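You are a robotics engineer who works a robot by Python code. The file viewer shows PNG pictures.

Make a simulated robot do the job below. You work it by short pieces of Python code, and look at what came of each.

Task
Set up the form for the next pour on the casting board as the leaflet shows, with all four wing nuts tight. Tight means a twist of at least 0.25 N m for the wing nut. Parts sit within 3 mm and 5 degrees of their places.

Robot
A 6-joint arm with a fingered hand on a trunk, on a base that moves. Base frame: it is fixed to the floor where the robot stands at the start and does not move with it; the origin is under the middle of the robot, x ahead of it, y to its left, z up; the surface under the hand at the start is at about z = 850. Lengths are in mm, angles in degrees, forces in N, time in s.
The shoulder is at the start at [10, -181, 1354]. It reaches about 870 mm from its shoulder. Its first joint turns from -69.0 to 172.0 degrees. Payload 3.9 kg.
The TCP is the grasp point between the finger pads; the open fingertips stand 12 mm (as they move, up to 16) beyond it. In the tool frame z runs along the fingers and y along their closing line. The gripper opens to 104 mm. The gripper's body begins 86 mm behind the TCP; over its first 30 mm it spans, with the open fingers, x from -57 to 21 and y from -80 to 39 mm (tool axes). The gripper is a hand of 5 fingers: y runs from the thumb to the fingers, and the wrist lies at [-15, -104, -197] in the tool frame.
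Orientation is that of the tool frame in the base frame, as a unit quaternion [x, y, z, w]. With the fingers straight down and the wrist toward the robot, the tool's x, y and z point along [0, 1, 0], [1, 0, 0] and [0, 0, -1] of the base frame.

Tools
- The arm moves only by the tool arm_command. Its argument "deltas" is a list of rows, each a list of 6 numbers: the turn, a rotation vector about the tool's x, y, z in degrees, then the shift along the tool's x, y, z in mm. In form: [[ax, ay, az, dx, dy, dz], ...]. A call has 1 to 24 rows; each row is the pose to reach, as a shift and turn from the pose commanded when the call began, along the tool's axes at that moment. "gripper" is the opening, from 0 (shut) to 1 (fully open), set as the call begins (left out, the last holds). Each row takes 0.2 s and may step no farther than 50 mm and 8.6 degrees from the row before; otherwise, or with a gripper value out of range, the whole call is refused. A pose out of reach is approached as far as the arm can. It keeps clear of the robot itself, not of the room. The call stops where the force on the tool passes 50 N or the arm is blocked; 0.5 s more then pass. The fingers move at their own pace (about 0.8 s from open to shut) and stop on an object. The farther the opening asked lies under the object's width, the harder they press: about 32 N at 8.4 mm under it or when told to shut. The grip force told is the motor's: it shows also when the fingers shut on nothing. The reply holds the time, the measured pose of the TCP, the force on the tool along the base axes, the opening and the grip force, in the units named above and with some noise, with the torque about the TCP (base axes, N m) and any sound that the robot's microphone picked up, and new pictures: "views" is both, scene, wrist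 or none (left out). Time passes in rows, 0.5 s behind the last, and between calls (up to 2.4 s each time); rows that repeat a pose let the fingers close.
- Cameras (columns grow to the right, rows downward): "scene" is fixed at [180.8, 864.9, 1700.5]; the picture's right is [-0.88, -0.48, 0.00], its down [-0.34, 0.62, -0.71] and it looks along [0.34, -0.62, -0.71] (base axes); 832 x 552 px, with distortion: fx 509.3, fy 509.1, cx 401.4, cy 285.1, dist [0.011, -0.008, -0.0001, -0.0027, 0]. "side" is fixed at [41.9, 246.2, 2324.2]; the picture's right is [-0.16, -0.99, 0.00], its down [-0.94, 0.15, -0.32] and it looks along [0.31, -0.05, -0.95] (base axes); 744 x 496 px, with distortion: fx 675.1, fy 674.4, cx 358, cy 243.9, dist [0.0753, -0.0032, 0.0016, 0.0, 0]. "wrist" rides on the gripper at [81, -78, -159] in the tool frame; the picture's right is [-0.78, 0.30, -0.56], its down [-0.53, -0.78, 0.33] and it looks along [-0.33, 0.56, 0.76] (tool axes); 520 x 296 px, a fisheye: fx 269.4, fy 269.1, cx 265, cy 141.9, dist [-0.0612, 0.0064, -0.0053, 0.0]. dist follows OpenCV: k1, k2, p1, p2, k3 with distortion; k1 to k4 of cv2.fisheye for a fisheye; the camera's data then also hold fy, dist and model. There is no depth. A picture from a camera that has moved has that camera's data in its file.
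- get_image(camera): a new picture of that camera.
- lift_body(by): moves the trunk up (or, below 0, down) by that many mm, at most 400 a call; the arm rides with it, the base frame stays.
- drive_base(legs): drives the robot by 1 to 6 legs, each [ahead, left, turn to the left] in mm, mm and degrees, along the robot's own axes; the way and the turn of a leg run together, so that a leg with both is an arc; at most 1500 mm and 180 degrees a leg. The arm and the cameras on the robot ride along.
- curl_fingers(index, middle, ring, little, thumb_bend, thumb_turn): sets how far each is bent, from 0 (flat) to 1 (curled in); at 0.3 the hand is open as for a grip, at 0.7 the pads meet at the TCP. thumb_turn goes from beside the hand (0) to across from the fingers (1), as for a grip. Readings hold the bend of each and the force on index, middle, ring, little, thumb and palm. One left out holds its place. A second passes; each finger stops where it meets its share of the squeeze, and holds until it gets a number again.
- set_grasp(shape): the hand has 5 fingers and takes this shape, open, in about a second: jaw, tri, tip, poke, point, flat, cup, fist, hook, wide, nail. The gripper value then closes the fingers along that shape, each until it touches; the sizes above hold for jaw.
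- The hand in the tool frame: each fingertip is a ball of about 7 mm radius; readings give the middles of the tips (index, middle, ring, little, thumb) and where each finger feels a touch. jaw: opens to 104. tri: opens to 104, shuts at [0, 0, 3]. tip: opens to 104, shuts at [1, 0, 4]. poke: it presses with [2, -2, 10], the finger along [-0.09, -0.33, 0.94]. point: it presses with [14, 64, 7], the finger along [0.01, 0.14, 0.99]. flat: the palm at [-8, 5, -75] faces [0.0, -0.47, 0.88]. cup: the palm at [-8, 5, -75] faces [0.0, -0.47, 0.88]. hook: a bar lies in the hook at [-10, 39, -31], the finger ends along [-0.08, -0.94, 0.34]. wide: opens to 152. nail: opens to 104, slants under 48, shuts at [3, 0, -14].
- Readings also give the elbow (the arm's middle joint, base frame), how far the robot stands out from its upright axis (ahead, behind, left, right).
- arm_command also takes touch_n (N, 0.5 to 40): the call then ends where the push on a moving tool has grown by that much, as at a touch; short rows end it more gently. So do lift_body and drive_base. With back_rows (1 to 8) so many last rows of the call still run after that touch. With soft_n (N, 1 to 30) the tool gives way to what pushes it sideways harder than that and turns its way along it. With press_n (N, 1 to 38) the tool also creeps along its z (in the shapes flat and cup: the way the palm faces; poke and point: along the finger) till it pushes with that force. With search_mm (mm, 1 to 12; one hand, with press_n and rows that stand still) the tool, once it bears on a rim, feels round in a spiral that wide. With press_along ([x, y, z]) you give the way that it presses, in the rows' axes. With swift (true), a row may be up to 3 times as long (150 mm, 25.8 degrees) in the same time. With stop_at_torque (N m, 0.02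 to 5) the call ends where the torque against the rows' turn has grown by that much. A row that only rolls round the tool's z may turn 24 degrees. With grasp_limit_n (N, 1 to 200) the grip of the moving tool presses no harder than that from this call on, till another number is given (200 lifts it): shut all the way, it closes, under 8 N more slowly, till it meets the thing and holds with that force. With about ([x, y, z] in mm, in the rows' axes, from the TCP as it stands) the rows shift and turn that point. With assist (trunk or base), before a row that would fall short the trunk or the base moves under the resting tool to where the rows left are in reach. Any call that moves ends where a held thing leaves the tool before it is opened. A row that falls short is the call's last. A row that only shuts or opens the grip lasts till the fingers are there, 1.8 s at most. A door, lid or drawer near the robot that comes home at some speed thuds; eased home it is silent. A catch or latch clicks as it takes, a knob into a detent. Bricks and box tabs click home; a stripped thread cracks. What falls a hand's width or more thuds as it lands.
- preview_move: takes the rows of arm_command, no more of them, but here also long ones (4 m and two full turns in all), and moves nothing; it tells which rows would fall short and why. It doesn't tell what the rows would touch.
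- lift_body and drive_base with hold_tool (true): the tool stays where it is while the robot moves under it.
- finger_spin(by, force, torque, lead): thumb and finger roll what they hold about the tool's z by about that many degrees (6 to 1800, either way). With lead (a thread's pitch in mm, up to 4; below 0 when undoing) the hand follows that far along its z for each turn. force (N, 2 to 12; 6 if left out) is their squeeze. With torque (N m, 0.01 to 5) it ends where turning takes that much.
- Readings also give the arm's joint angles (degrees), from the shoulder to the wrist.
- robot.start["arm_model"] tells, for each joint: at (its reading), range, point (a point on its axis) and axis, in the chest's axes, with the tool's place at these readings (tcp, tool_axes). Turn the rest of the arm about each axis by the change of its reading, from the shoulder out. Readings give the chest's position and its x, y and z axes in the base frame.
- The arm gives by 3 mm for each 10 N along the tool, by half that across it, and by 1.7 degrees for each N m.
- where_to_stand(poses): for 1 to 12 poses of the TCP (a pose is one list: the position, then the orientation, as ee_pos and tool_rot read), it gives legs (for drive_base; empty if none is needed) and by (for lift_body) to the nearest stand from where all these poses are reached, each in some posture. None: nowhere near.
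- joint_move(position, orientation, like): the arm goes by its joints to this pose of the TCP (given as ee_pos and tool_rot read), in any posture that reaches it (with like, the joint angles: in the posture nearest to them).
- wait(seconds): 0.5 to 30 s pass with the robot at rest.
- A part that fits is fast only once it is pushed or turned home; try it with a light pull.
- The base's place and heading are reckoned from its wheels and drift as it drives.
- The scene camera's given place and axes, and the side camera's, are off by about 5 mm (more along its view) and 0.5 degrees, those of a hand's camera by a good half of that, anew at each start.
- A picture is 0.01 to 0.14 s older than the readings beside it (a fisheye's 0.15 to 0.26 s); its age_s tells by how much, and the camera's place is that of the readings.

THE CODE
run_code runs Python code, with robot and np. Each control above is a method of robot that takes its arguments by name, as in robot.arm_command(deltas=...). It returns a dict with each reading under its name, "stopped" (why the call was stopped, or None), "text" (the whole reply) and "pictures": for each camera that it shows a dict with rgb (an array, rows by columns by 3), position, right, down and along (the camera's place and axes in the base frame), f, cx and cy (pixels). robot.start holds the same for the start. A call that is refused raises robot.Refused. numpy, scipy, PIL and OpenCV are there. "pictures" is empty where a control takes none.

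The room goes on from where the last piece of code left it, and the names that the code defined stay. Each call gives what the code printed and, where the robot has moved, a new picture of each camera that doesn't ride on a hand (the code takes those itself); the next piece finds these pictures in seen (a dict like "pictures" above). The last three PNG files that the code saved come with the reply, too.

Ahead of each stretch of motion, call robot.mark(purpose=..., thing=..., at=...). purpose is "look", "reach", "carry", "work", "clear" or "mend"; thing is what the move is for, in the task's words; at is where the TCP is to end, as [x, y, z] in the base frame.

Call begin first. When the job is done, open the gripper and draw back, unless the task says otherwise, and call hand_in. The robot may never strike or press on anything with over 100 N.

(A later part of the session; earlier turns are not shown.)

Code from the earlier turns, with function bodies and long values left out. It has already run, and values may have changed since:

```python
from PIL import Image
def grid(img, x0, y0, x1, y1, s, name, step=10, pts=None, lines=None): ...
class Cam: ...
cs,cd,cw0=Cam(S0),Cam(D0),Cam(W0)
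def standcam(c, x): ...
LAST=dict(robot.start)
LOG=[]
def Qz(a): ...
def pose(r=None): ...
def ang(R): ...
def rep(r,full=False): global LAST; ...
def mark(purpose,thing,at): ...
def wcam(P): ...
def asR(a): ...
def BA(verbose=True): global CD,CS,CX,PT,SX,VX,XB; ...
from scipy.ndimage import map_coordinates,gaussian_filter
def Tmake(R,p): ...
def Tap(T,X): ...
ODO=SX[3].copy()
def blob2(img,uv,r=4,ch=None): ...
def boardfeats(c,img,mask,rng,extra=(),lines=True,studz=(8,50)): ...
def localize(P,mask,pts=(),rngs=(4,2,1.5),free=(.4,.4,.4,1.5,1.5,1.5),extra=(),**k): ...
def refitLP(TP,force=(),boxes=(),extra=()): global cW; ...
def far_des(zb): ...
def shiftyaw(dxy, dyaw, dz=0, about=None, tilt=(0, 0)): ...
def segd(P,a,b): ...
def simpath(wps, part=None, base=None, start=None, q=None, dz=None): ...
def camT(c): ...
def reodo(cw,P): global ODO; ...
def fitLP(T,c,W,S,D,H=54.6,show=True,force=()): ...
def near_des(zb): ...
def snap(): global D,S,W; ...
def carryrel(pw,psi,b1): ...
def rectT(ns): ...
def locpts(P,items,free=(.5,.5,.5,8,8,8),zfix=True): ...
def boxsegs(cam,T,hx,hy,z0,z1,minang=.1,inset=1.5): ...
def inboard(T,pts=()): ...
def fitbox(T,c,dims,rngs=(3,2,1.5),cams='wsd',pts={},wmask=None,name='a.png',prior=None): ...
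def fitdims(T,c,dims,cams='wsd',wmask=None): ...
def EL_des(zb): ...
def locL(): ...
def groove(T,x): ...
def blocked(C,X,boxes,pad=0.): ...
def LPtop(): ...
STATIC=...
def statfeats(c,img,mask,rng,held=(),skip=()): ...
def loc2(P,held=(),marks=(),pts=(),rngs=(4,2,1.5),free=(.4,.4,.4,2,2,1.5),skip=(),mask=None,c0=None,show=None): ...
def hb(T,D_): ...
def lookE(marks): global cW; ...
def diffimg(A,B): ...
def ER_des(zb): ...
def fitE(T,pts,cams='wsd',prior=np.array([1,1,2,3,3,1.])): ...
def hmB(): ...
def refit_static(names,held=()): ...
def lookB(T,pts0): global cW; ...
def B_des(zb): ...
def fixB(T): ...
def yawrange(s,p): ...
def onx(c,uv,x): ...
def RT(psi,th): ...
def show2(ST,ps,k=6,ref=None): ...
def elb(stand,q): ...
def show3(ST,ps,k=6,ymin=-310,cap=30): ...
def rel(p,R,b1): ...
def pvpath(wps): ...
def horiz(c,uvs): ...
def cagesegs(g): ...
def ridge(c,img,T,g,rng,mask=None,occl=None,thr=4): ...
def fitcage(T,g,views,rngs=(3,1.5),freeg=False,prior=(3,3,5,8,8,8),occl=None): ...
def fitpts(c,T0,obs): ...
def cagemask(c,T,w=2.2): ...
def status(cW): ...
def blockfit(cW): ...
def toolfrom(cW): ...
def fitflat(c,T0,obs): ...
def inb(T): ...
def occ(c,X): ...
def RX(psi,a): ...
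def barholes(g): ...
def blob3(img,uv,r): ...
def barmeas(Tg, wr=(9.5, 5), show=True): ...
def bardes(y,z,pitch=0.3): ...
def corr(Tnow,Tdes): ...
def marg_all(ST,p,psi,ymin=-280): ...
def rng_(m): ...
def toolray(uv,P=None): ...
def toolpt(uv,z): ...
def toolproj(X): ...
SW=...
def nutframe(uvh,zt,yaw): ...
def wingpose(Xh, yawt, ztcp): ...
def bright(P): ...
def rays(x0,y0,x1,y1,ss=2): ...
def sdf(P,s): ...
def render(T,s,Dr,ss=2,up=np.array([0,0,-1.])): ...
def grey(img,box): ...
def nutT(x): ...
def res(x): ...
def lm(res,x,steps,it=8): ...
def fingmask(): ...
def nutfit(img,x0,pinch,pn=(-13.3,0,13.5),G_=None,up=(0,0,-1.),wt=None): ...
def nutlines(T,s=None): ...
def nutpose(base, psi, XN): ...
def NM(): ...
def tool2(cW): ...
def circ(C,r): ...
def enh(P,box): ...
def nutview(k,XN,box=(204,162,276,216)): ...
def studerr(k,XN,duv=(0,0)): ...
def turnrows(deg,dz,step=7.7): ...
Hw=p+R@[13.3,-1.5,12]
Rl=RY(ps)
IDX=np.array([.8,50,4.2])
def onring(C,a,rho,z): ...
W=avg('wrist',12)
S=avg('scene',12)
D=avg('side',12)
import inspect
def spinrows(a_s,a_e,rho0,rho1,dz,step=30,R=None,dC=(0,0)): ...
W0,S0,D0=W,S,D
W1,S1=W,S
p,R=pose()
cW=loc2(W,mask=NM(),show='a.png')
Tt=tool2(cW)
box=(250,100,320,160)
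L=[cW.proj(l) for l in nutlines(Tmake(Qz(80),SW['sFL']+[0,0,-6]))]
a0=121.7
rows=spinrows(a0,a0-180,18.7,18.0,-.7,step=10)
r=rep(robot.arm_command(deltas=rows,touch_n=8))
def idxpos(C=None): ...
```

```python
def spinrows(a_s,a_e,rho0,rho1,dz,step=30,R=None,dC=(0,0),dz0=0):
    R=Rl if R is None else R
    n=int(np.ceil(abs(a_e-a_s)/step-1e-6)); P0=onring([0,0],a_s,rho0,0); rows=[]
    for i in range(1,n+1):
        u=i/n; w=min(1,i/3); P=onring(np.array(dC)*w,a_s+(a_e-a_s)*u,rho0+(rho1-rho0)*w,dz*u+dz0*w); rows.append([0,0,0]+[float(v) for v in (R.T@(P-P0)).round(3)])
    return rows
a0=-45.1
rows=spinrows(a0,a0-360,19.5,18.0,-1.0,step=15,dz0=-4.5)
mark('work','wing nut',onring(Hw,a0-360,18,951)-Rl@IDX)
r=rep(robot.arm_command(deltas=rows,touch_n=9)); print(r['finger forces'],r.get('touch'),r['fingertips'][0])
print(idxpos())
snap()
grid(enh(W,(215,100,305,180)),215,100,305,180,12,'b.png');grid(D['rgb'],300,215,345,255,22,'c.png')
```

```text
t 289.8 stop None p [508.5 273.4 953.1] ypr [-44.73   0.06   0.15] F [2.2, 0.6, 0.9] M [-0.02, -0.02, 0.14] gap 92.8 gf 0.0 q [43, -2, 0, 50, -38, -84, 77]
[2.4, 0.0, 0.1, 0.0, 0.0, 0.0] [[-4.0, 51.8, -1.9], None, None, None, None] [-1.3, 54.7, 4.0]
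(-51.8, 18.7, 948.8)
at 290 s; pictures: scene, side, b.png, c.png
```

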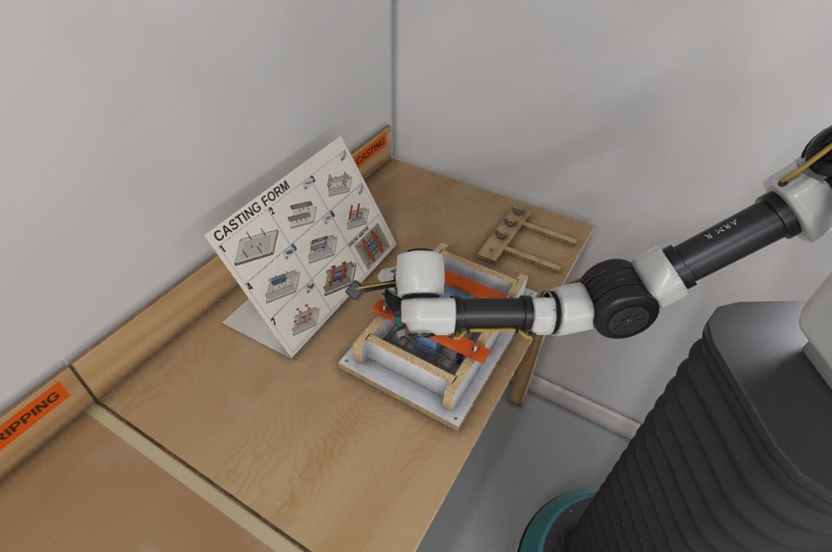

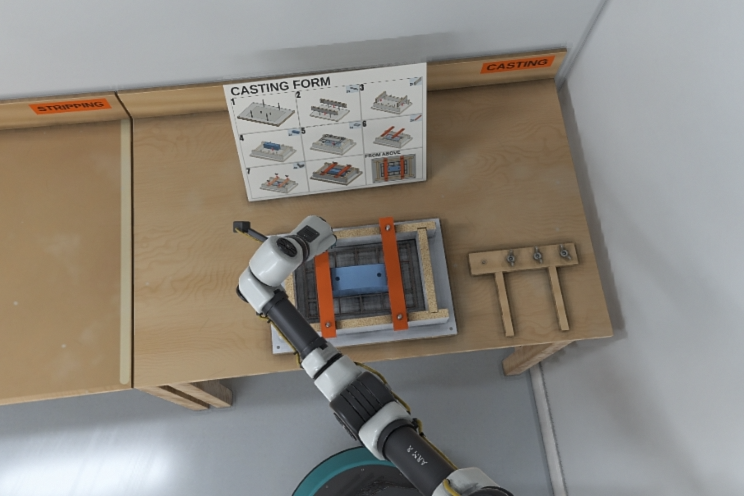

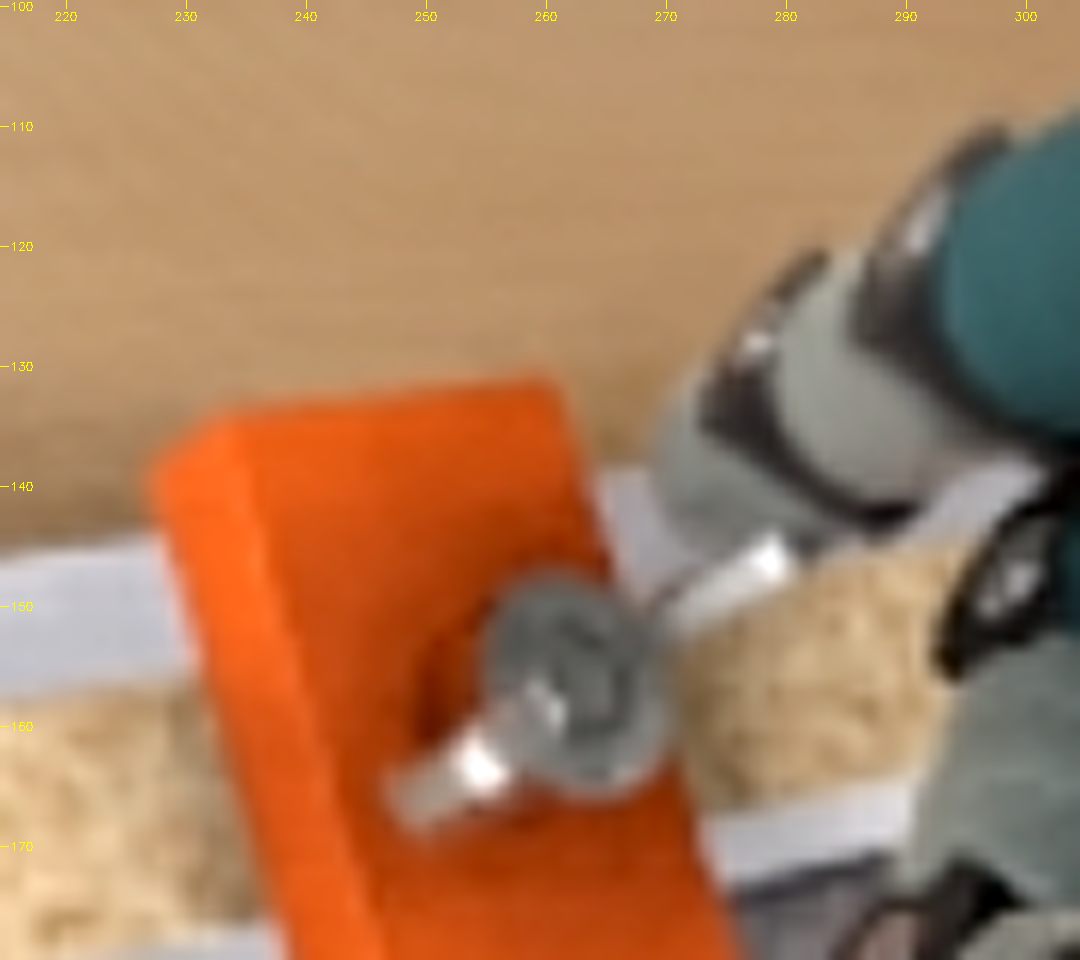

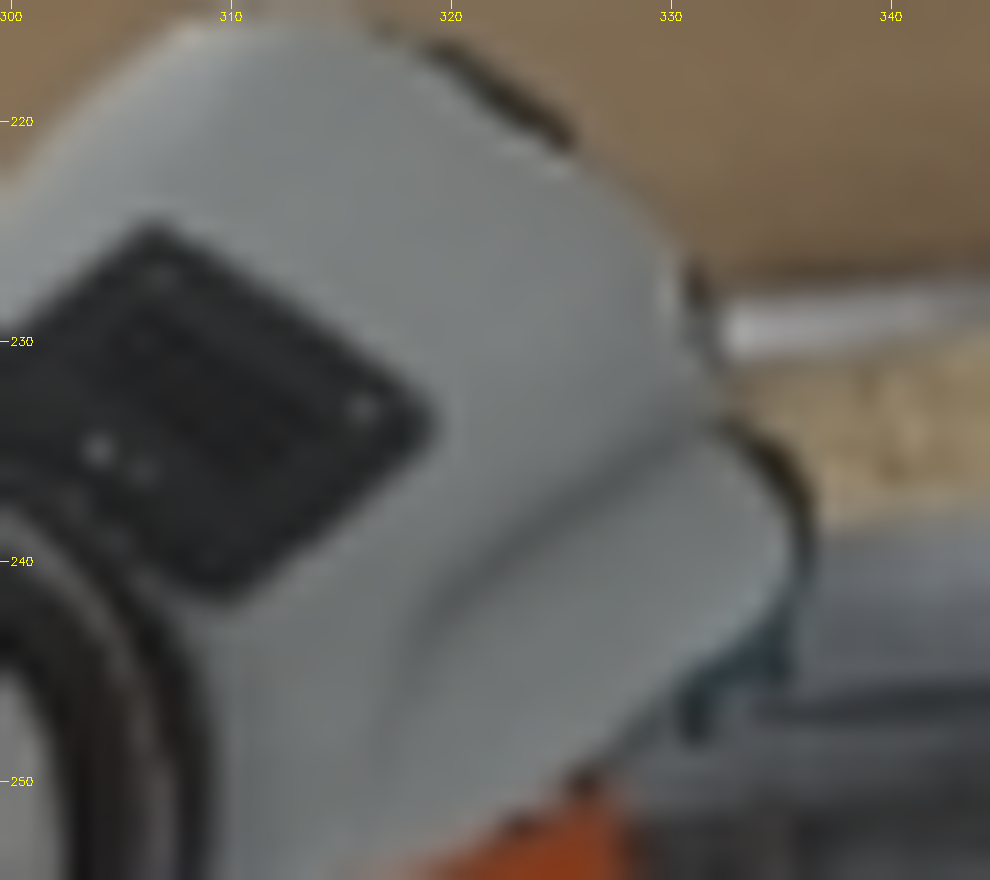

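```python
print([ (l['t'],[x for x in l['text'].split('\n') if 'sound' in x or 'heard' in x]) for l in LOG[-8:]])
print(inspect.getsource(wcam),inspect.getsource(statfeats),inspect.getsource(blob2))
print(type(STATIC), STATIC if len(str(STATIC))<3000 else list(STATIC))
W2=W
ims=[]
for P in (W0,W1,W2):
    ims.append(np.array(Image.fromarray(enh(P,(235,135,290,180))[135:180,235:290]).resize((55*10,45*10),Image.BICUBIC)))
Image.fromarray(np.hstack(ims)).save('a.png')
```

```text
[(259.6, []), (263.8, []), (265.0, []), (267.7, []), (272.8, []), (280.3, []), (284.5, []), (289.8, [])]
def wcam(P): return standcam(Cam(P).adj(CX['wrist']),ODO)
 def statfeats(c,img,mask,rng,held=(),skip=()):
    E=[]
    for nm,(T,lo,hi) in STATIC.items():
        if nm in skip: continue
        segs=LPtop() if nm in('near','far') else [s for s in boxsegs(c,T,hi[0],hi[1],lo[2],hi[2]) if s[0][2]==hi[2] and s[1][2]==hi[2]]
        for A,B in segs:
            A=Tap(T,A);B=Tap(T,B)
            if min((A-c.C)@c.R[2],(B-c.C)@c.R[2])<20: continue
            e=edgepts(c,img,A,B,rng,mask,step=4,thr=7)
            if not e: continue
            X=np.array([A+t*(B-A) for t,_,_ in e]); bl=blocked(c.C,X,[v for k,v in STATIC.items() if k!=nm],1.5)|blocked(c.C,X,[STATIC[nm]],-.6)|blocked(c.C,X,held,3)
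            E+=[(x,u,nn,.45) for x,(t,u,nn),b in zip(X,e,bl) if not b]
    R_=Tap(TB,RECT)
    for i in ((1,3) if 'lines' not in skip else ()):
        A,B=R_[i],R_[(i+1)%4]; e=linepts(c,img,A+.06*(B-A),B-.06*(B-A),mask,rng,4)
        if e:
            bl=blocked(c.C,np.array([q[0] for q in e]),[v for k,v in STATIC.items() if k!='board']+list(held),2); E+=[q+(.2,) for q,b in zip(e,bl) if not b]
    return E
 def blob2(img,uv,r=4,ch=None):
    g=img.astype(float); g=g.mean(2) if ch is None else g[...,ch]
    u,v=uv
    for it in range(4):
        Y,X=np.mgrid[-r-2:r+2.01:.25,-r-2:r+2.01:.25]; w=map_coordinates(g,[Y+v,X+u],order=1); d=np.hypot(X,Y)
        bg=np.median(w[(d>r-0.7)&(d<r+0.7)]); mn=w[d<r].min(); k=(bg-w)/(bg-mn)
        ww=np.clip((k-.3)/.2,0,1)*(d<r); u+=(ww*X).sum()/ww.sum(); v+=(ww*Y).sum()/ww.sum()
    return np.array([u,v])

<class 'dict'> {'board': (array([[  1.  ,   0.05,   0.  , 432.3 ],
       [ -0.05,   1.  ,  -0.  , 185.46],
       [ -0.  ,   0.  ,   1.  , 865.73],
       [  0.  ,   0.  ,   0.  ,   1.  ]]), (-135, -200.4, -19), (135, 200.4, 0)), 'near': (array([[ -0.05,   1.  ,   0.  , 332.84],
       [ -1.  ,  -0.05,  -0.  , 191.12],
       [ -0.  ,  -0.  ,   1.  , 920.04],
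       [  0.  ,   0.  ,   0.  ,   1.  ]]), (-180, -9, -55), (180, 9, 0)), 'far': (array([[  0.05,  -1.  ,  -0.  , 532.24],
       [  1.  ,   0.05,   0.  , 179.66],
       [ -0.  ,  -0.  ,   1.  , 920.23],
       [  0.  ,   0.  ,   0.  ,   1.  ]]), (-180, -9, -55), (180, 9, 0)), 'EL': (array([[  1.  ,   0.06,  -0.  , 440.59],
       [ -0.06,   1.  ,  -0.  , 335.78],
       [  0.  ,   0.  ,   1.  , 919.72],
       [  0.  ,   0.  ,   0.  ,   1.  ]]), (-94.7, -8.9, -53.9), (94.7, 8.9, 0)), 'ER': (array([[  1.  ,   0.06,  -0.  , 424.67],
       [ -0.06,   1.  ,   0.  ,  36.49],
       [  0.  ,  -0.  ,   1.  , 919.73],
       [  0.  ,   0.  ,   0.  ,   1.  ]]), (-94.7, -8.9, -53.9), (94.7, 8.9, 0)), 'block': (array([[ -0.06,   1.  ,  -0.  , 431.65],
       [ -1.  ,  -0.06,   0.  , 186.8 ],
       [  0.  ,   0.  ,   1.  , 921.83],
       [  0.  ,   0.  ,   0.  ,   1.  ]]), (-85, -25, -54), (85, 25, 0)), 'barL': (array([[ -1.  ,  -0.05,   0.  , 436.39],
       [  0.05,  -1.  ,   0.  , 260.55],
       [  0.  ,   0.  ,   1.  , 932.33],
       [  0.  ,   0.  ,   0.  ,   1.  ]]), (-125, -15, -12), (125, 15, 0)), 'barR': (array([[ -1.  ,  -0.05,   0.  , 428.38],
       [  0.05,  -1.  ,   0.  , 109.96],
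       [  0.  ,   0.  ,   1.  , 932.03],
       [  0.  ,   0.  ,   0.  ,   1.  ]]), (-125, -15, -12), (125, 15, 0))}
at 290 s; pictures: a.png
```

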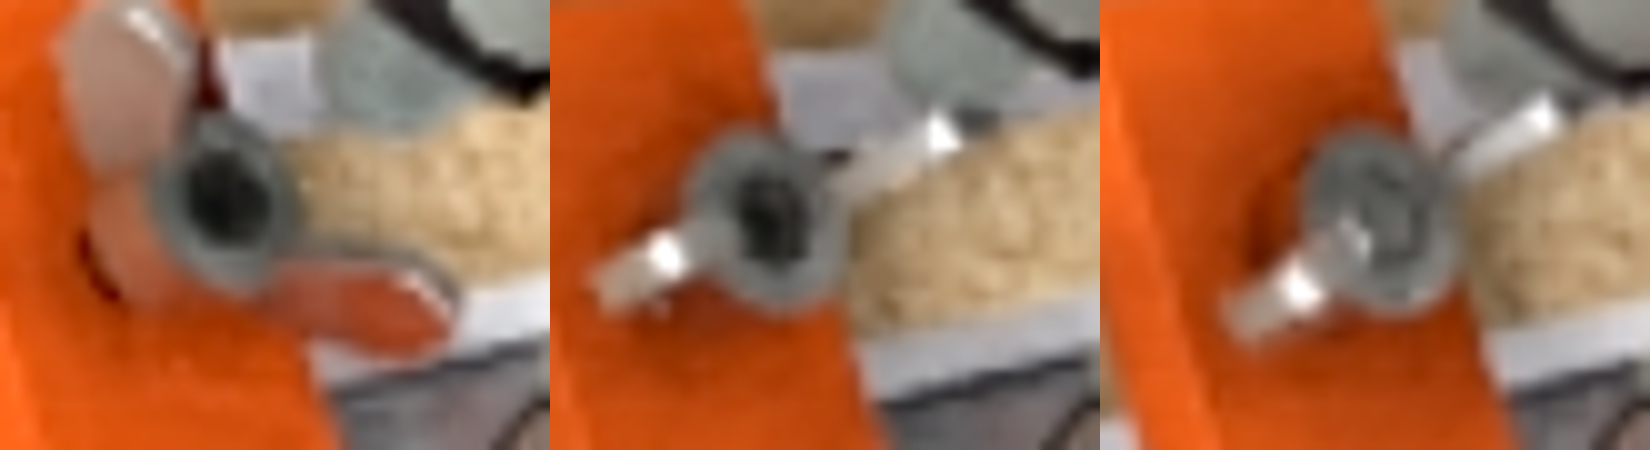

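```python
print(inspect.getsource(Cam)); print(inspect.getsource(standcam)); print(ODO)
def wcam2(P,d=(3,1.5,0)): return standcam(Cam(P).adj(CX['wrist']),ODO+np.array(d))
cs=[]
for i,P in enumerate((W0,W1,W2)):
    c=loc2(P,mask=NM(),c0=wcam2(P),rngs=(3,2,1.5),free=(.3,.3,.3,1.5,1.5,1.5),show='abc'[i]+'.png'); cs.append(c); Tt=tool2(c); print(Tt[:3,3],ang(Tt[:3,:3]))
```

```text
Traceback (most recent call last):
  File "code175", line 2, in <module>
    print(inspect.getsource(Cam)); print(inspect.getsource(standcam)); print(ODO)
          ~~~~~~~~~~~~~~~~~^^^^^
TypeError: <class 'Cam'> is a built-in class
at 290 s; pictures: none, as the robot has not moved
```

```python
print(ODO)
def wcam2(P,d=(3,1.5,0)): return standcam(Cam(P).adj(CX['wrist']),ODO+np.array(d))
cs=[]
for i,P in enumerate((W0,W1,W2)):
    c=loc2(P,mask=NM(),c0=wcam2(P),rngs=(3,2,1.5),free=(.3,.3,.3,1.5,1.5,1.5),show='abc'[i]+'.png'); cs.append(c); Tt=tool2(c); print(Tt[:3,3],ang(Tt[:3,:3]))
```

```text
[-7.45 -5.74 -0.63]
loc n 167 adj [-0.22 -0.5   0.21 -4.43  2.62 -2.78] med 0.47 pts []
[506.11 274.44 957.44] [-44.79  -0.2    0.25]
loc n 169 adj [-0.19 -0.28  0.22 -3.69  1.47 -3.54] med 0.42 pts []
[507.2  274.46 958.23] [-44.61  -0.17   0.2 ]
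loc n 166 adj [-0.23 -0.38  0.26 -2.75  1.99 -4.78] med 0.49 pts []
[509.31 276.71 950.08] [-44.64  -0.19   0.22]
at 290 s; pictures: a.png, b.png, c.png
```

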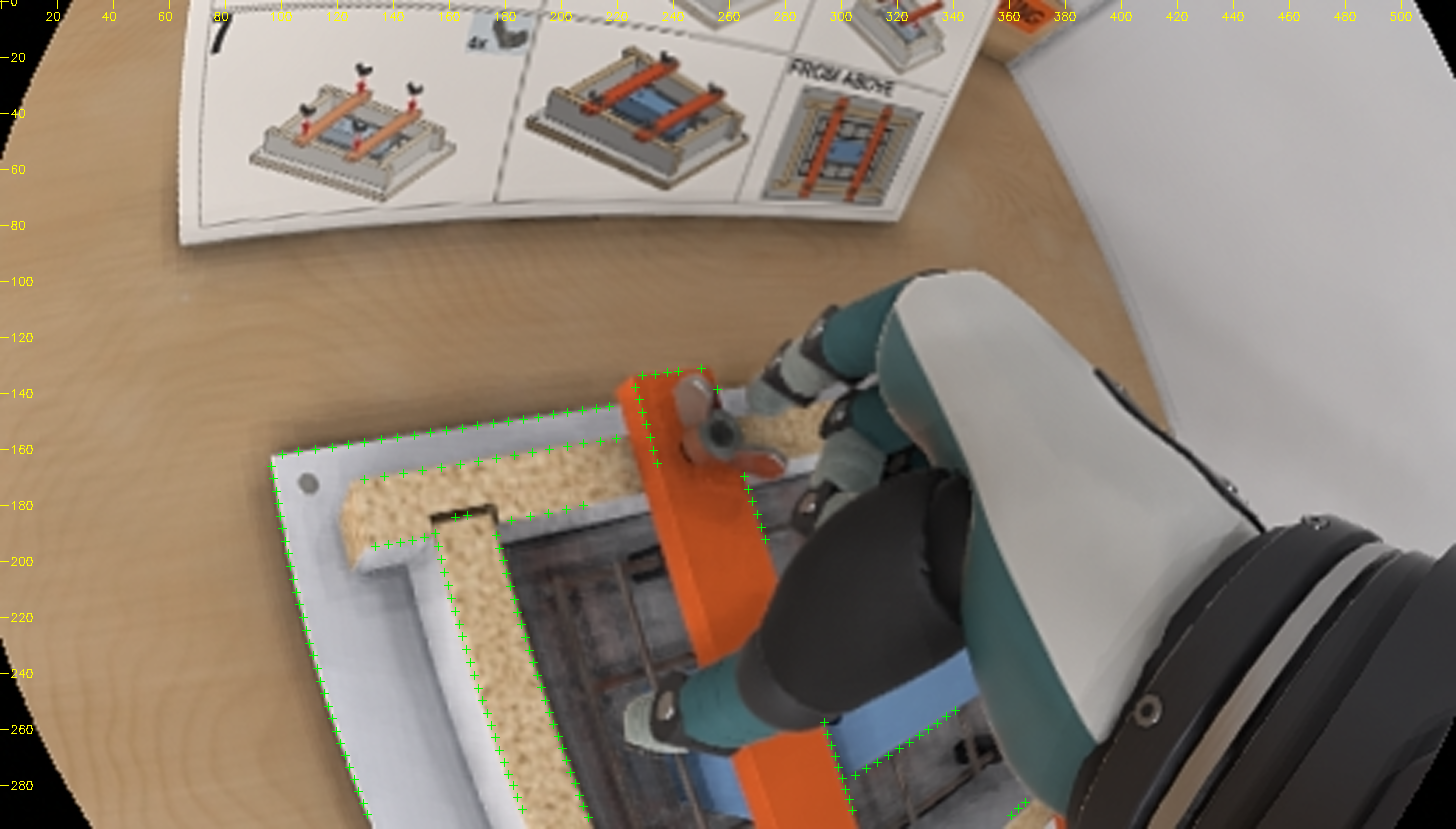

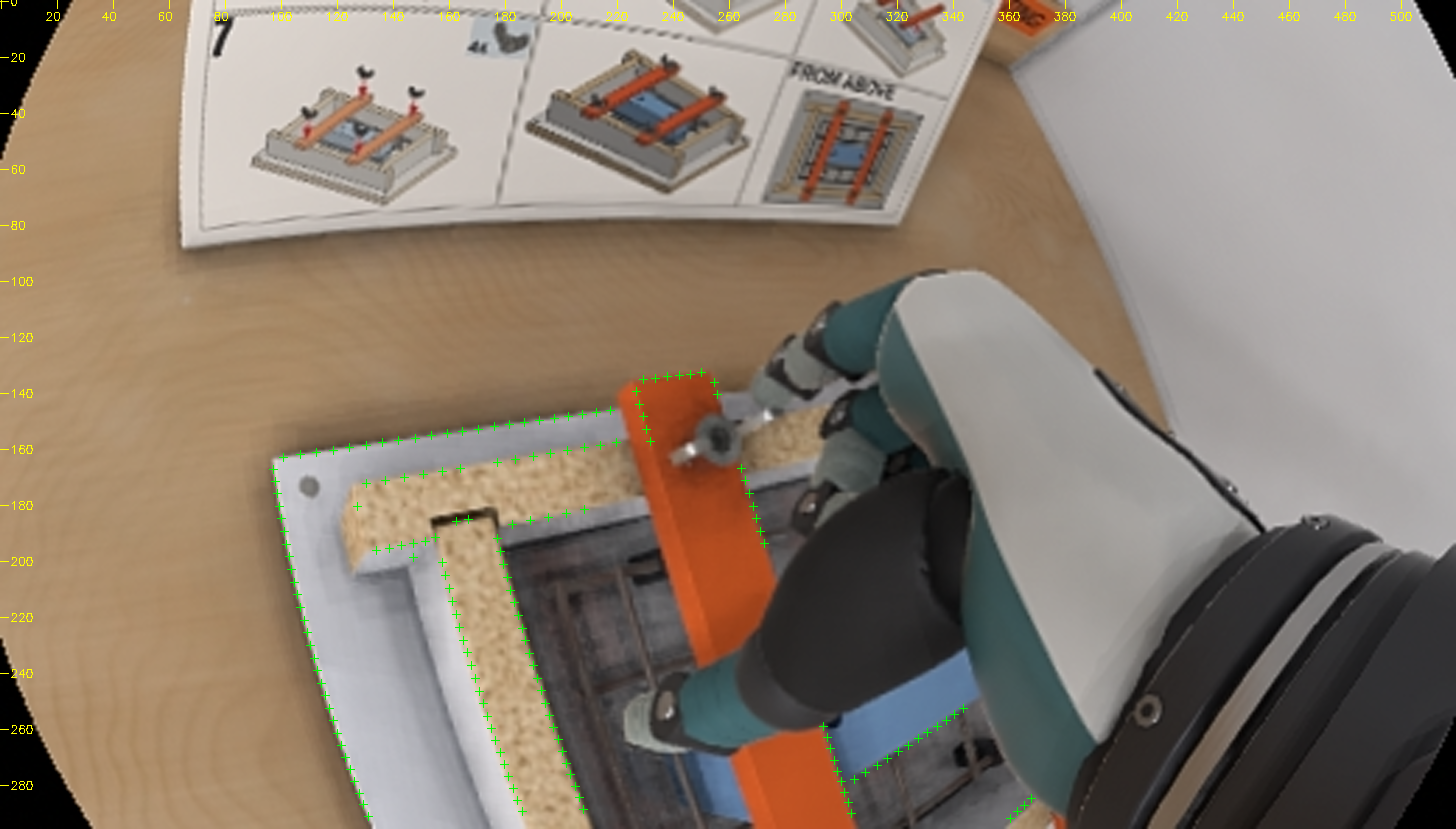

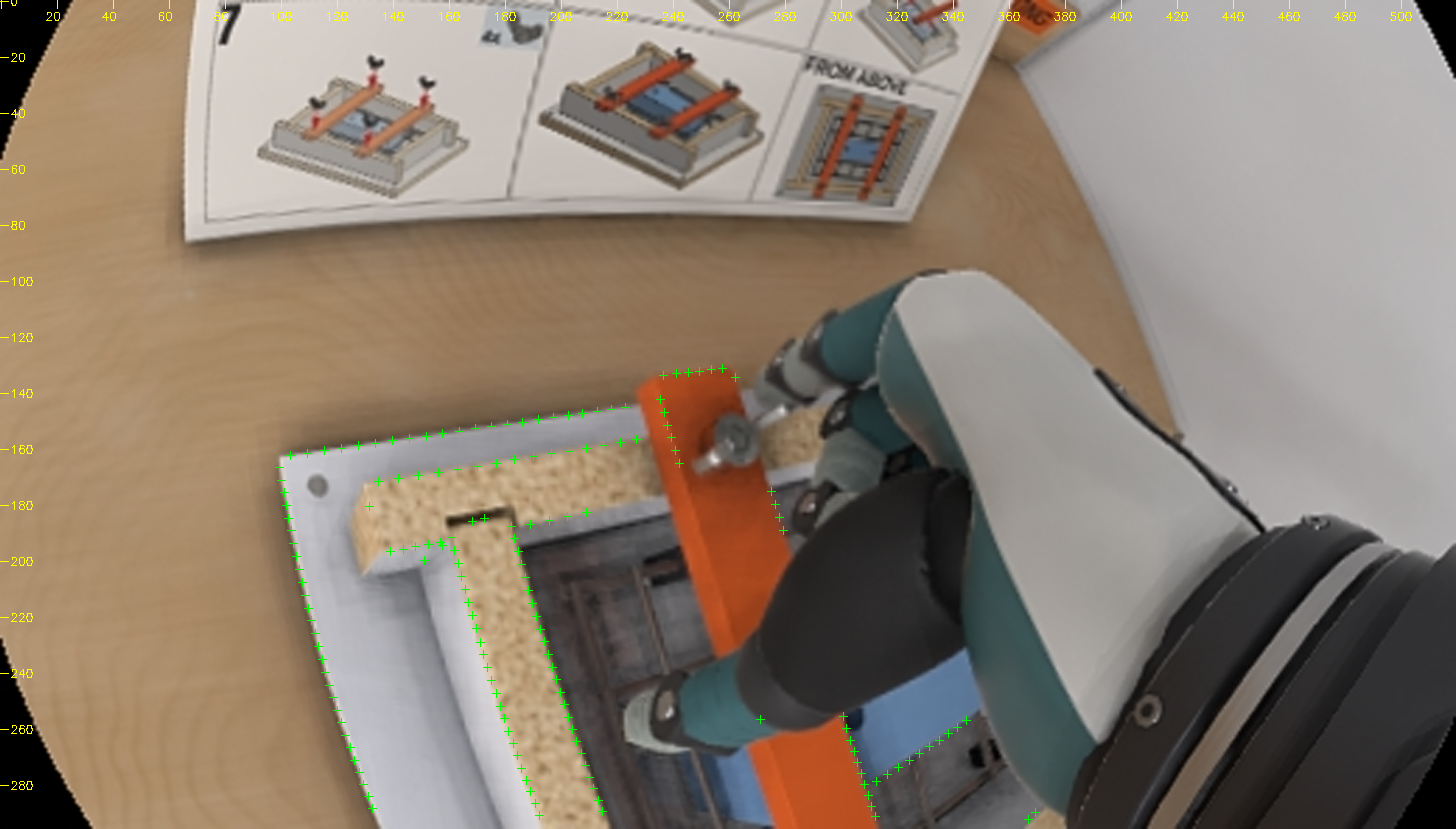

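```python
def hubfit(P,c,k,z0):
    # fit hub top circle (x,y,z) by the grey/colour edge, bore dark ring ignored
    img=P['rgb'].astype(float); sat=(img[...,0]-img[...,2])/(img.sum(2)/3+10)
    th=np.linspace(0,2*np.pi,48,endpoint=False)
    def sc(C):
        ring=lambda r:c.proj(C+np.c_[r*np.cos(th),r*np.sin(th),0*th])
        a=ring(6.9);b=ring(9.1); f=lambda u:map_coordinates(np.clip(sat,0,.6),[u[:,1],u[:,0]],order=1)
        return (f(b)-f(a)).mean()
    zs=np.arange(-4,12,.1); s=[sc(SW[k]+[0,0,z]) for z in zs]; z=zs[int(np.argmax(s))]
    from scipy.optimize import minimize
    o=minimize(lambda x:-sc(SW[k]+[x[0],x[1],z]),[.1,.1],method='Nelder-Mead'); return z,o.x.round(2),round(-o.fun,3)
ims=[]
for P,c in zip((W0,W1,W2),cs):
    z,d,s=hubfit(P,c,'sFL',0); print(z,d,s)
    box=(235,135,290,180); C=SW['sFL']+[d[0],d[1],z]
    grid(enh(P,box),*box,10,'t.png',lines=[c.proj(circ(C,8)),c.proj(circ(C,4)),c.proj(circ(SW['sFL'],3)),c.proj(circ(SW['sFL']-[0,0,10],8))]); ims.append(np.array(Image.open('t.png').convert('RGB')))
Image.fromarray(np.hstack(ims)).save('a.png')
```

```text
4.6000000000000085 [-0.39 -0.3 ] 0.257
3.6000000000000068 [-0.55 -0.15] 0.297
0.5000000000000036 [-0.8  -0.19] 0.321
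at 290 s; pictures: t.png, a.png
```

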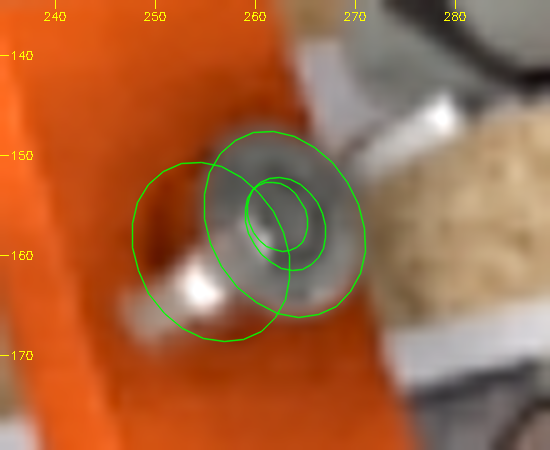

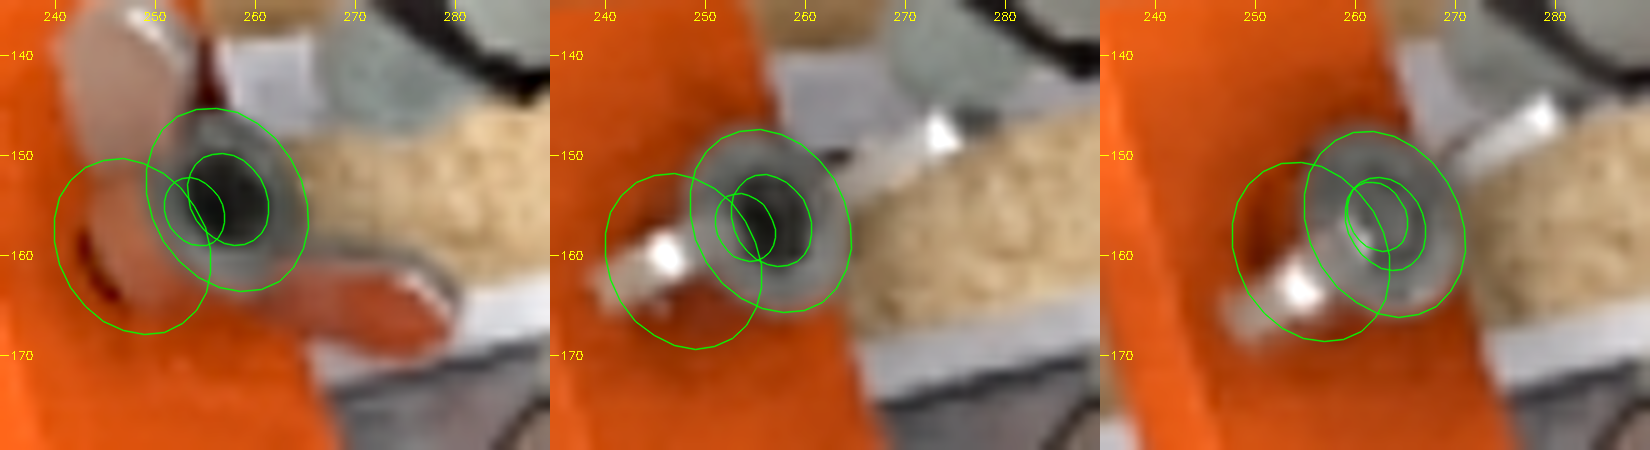

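```python
ODO=ODO+np.array([1.7,3.5,0]); Hw=np.array([535.4,254.8,942.]); print(idxpos())
a0=-55.
rows=spinrows(a0,a0-720,18.7,17.7,-1.0,step=30,dz0=2.0)
mark('work','wing nut',onring(Hw,a0-720,18,950)-Rl@IDX)
r=rep(robot.arm_command(deltas=rows,touch_n=8)); print(r['finger forces'],r.get('touch'),r['fingertips'][0])
print(idxpos())
snap()
grid(enh(W,(215,100,305,180)),215,100,305,180,12,'b.png');grid(D['rgb'],300,215,345,255,22,'c.png')
```

```text
(-49.0, 16.6, 948.8)
t 294.9 stop stopped in row 11: the force on the tool changed by as much as was asked; the commanded pose now lies on the row's line, as far along as the tool got p [515.8 298.9 954.6] ypr [-44.47   0.53   0.22] F [-3.3, 6.2, -0.3] M [0.04, 0.02, 0.17] gap 89.5 gf 0.0 q [47, -4, 0, 43, -38, -82, 80]
[5.9, 0.0, 0.1, 0.0, 0.1, 0.1] [[-2.2, 59.4, 5.3], None, None, None, None] [0.7, 53.4, 3.8]
(30.3, 19.2, 949.9)
at 295 s; pictures: scene, side, b.png, c.png
```

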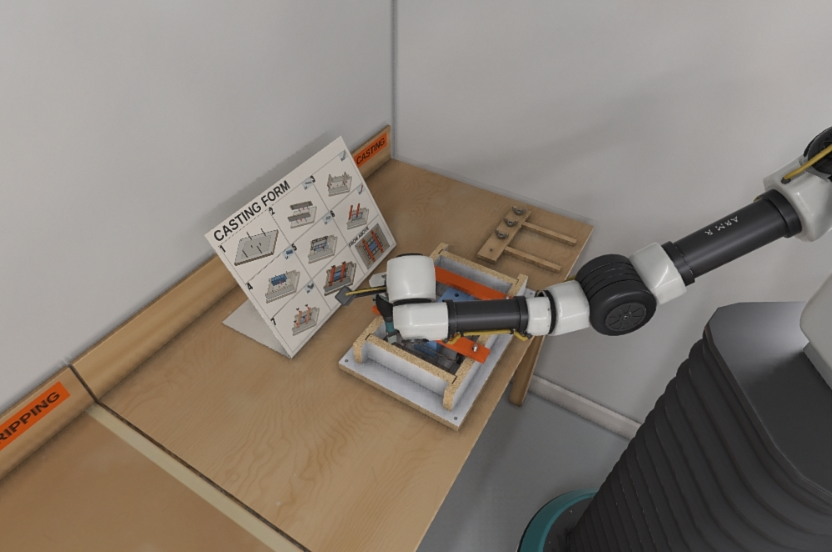

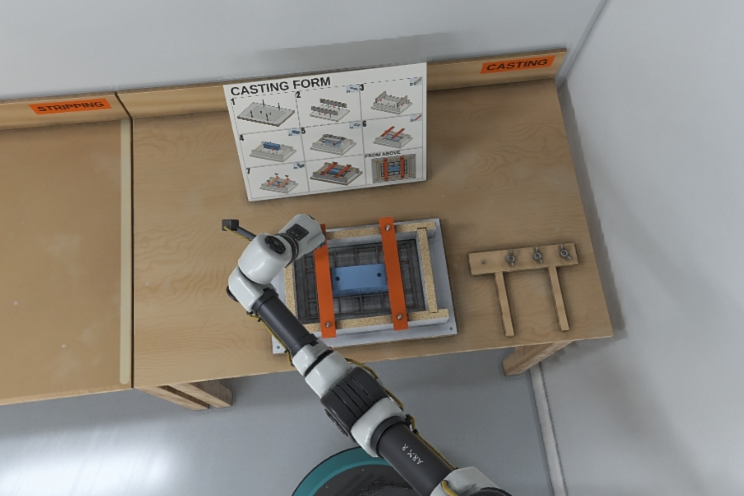

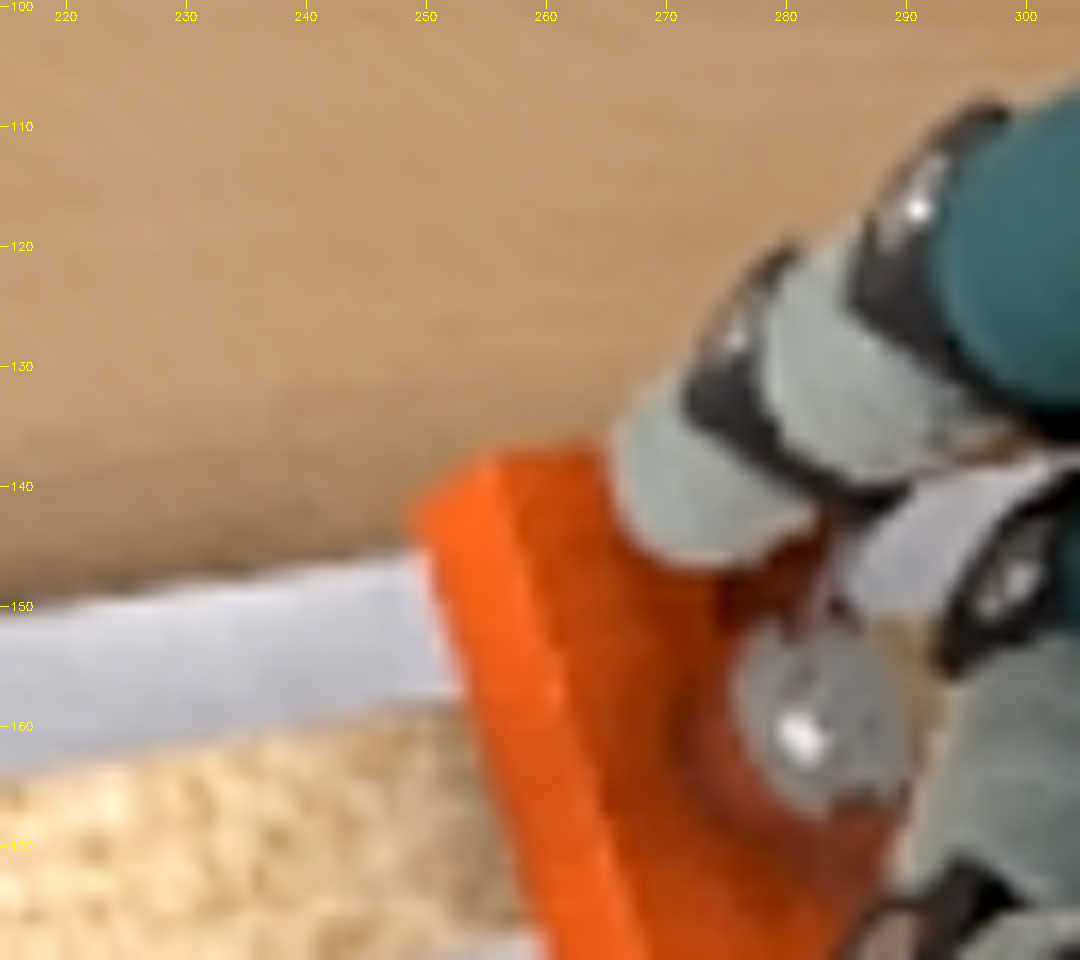

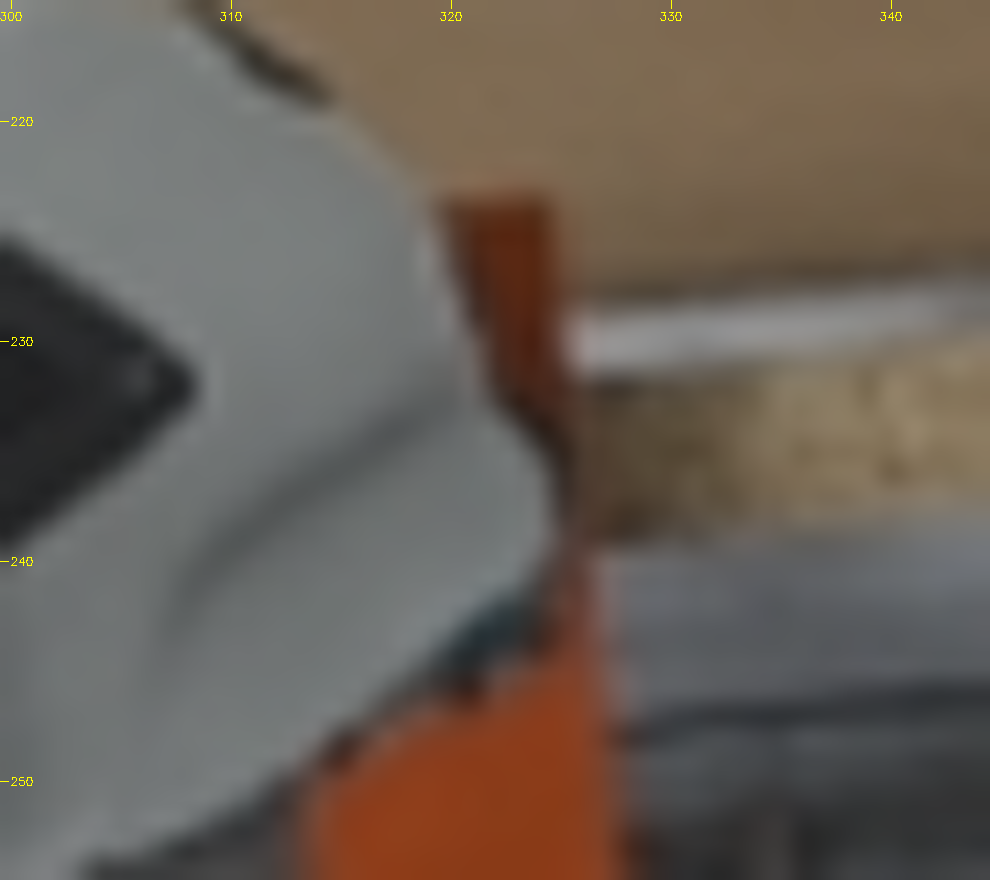

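```python
def nuttorque(C=None,r=None):
    C=Hw if C is None else C; r=r or LAST
    p,R=pose(r); F=np.array(r['wrist_force']); M=np.array(r['moment']); t1=M[2]+np.cross((p-C)/1000,F)[2]
    b=p+R@np.array(r['fingertips'][0])-C; tc=(r.get('touch') or [None])[0]
    t2=None if tc is None else np.cross((p+R@np.array(tc)-C)/1000,F)[2]
    print('torque sensor %.3f'%t1,'by touch',t2,'ball a %.1f rho %.1f z %.1f'%(np.degrees(np.arctan2(b[1],b[0])),np.linalg.norm(b[:2]),b[2]+C[2]),'tip',r['fingertips'][0],'touch',tc,'ff',r['finger forces'][0]); return t1
nuttorque()
cW=loc2(W,mask=NM(),rngs=(3,2,1.5),free=(.3,.3,.3,1.5,1.5,1.5)); print(tool2(cW)[:3,3])
box=(255,125,310,185); L=[cW.proj(l) for l in nutlines(Tmake(Qz(-7),SW['sFL']+[-.6,-.2,-10.2]))]
grid(enh(W,box),*box,16,'a.png',lines=L); W3=W
a0=19.6
rows=spinrows(a0,a0-48,20,17.7,0,step=4)
mark('work','wing nut',onring(Hw,a0-48,17.7,950)-Rl@IDX)
r=rep(robot.arm_command(deltas=rows,touch_n=14,grasp_limit_n=60)); nuttorque(); print(r['text'][-300:])
snap()
cW=loc2(W,mask=NM(),rngs=(3,2,1.5),free=(.3,.3,.3,1.5,1.5,1.5)); print(tool2(cW)[:3,3])
L=[cW.proj(l) for l in nutlines(Tmake(Qz(-7),SW['sFL']+[-.6,-.2,-10.2]))]
box=(235,120,310,190);grid(enh(W,box),*box,14,'b.png',lines=L)
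```

```text
torque sensor 0.194 by touch 0.13466630127331344 ball a 20.9 rho 20.3 z 950.3 tip [0.7, 53.4, 3.8] touch [-2.2, 59.4, 5.3] ff 5.9
loc n 146 adj [-0.21 -0.5   0.1  -3.76  0.15 -1.36] med 0.44 pts []
[515.63 298.18 951.06]
t 297.7 stop None p [515.7 289.9 955.6] ypr [-43.6    0.98   0.04] F [3.2, 10.9, -1.3] M [0.18, 0.02, 0.53] gap 88.5 gf 0.3 q [44, -3, 0, 48, -37, -82, 77]
torque sensor 0.203 by touch 0.1959711144340278 ball a 1.8 rho 17.8 z 950.3 tip [0.8, 51.1, 4.7] touch [-4.9, 54.4, 8.0] ff 10.7
urn about the tool's z of: [20.0, -140.0]
trunk travel left (down, up): [-458.0, -1.0]
robot x, y, heading: [-160.3, 240.2, 30.6]
stands out: [649.0, 312.0, 292.0, 357.0]
chest position: [-184.9, 224.7, 1354.9]
chest axes: [[0.8625, 0.5061, -0.0035], [-0.5061, 0.8625, 0.0006], [0.0033, 0.0012, 1.0]]
loc n 157 adj [-0.15 -0.7   0.31 -3.73  1.18 -2.31] med 0.51 pts []
[515.07 289.61 952.06]
at 298 s; pictures: scene, side, a.png, b.png
```

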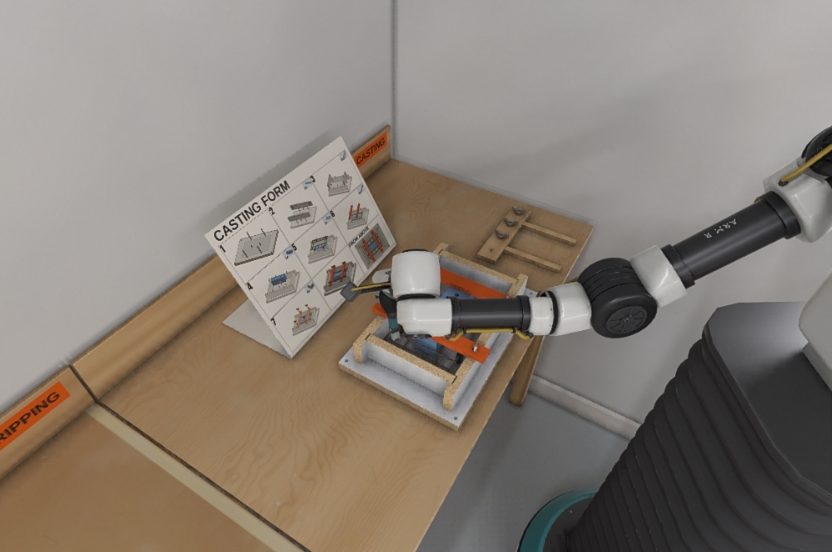

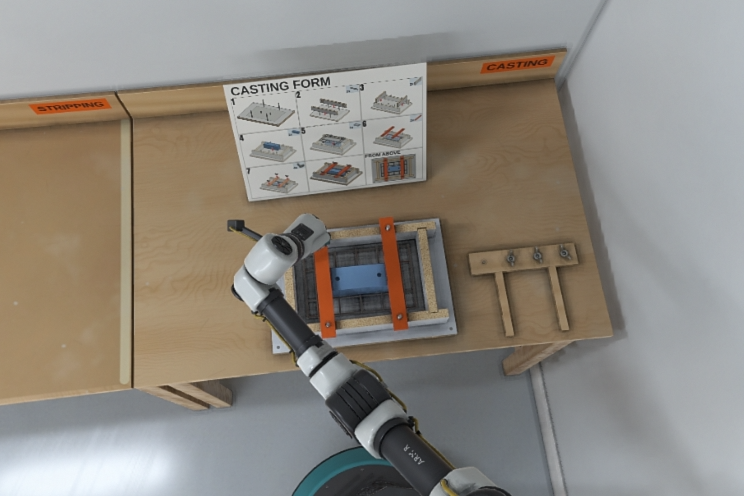

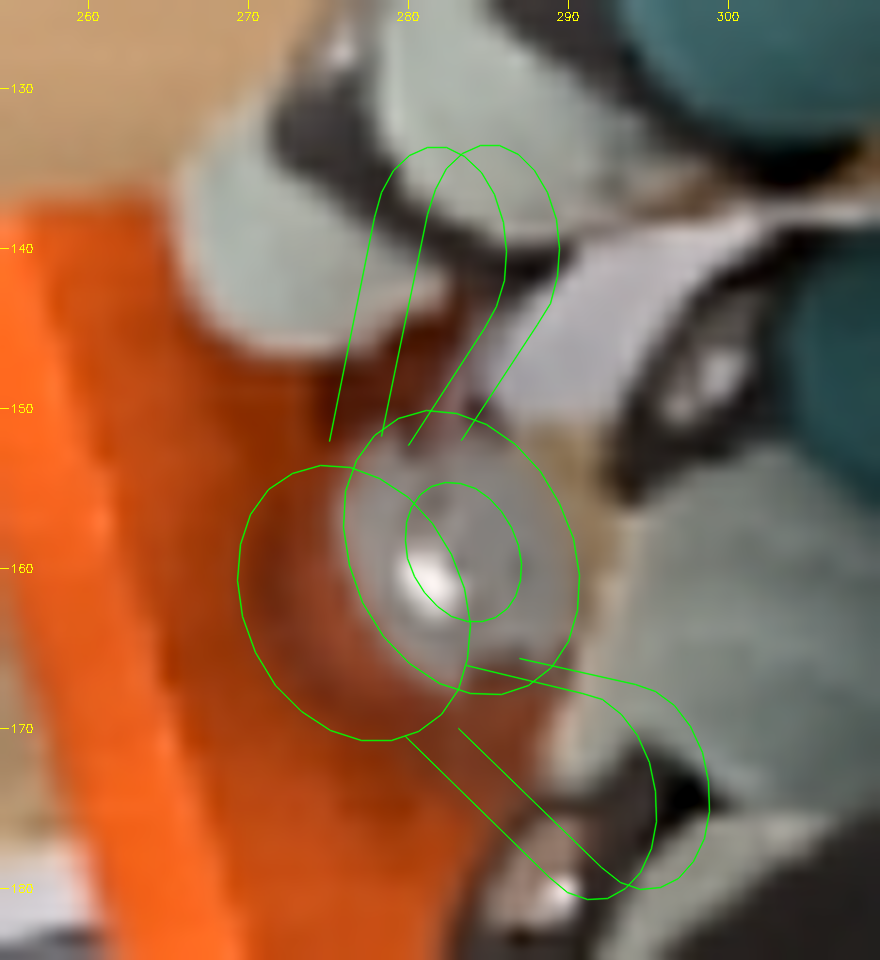

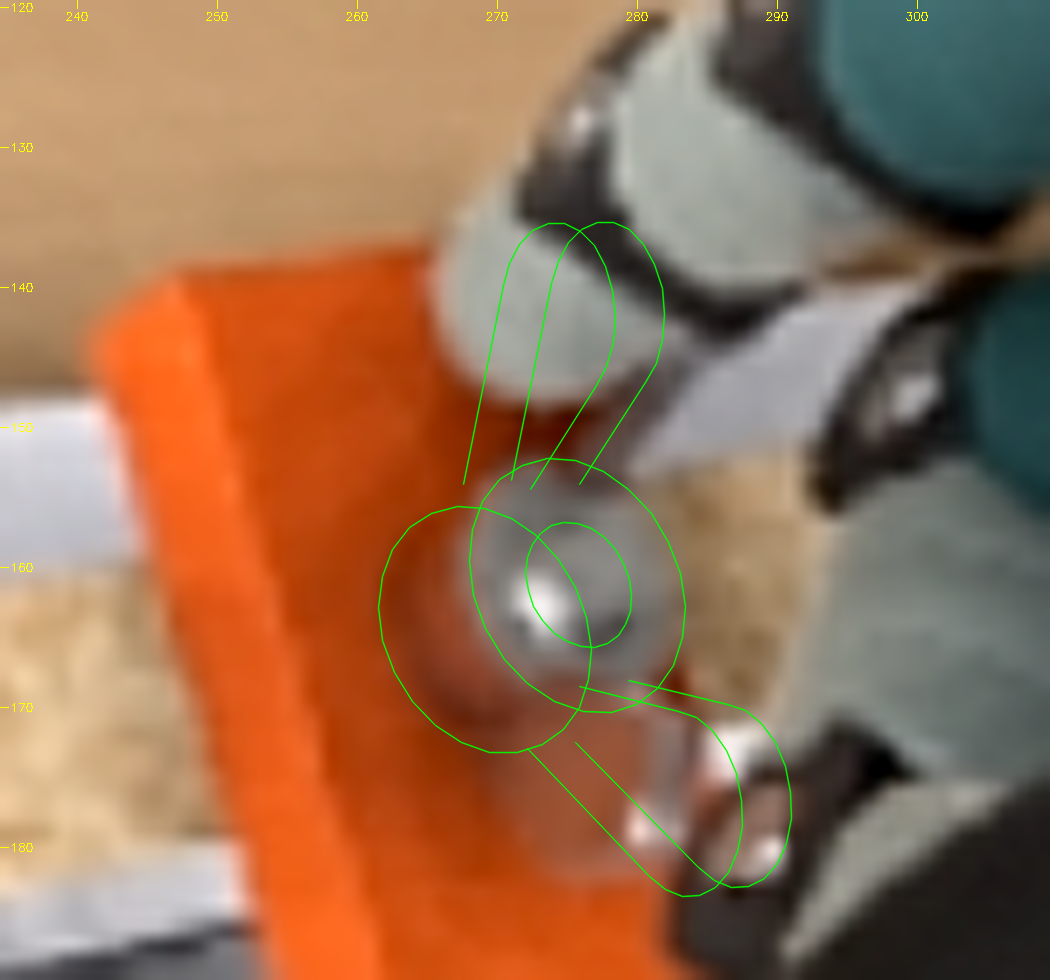

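```python
def pushrows(a_s,da,rho0,rho1,d0,d1,step=5,dz=0,R=None):
    R=Rl if R is None else R; n=int(np.ceil(da/step))
    def P(u):
        a=a_s-da*u; return onring([0,0],a,rho0+(rho1-rho0)*u,dz*u)+onring([0,0],a-112,d0+(d1-d0)*u,0)
    return [[0,0,0]+[float(v) for v in (R.T@(P((i+1)/n)-P(0))).round(3)] for i in range(n)]
rows=pushrows(1.8,42,17.8,17.6,5,9.5)
mark('work','wing nut',onring(Hw,-40,17.7,950)-Rl@IDX)
r=rep(robot.arm_command(deltas=rows,touch_n=14)); nuttorque(); print(rows[-1])
snap()
cW=loc2(W,mask=NM(),rngs=(3,2,1.5),free=(.3,.3,.3,1.5,1.5,1.5)); print(tool2(cW)[:3,3])
L=[cW.proj(l) for l in nutlines(Tmake(Qz(-65),SW['sFL']+[-.6,-.2,-10.2]))]
box=(235,120,310,190);grid(enh(W,box),*box,14,'b.png',lines=L)
```

```text
t 300.1 stop None p [507.3 279.  955.7] ypr [-42.63   1.32  -0.18] F [12.1, 17.1, -2.6] M [0.14, 0.09, 1.06] gap 93.8 gf 0.1 q [40, -2, 0, 55, -36, -84, 74]
torque sensor 0.287 by touch 0.3249195111863322 ball a -39.3 rho 18.7 z 952.8 tip [2.2, 55.7, 2.2] touch [-2.0, 53.1, 0.6] ff 18.2
[0, 0, 0, -16.039, 0.447, 0.0]
loc n 170 adj [-0.07 -0.64  0.32 -3.54  1.52 -2.6 ] med 0.46 pts []
[507.06 279.74 953.1 ]
at 300 s; pictures: scene, side, b.png
```

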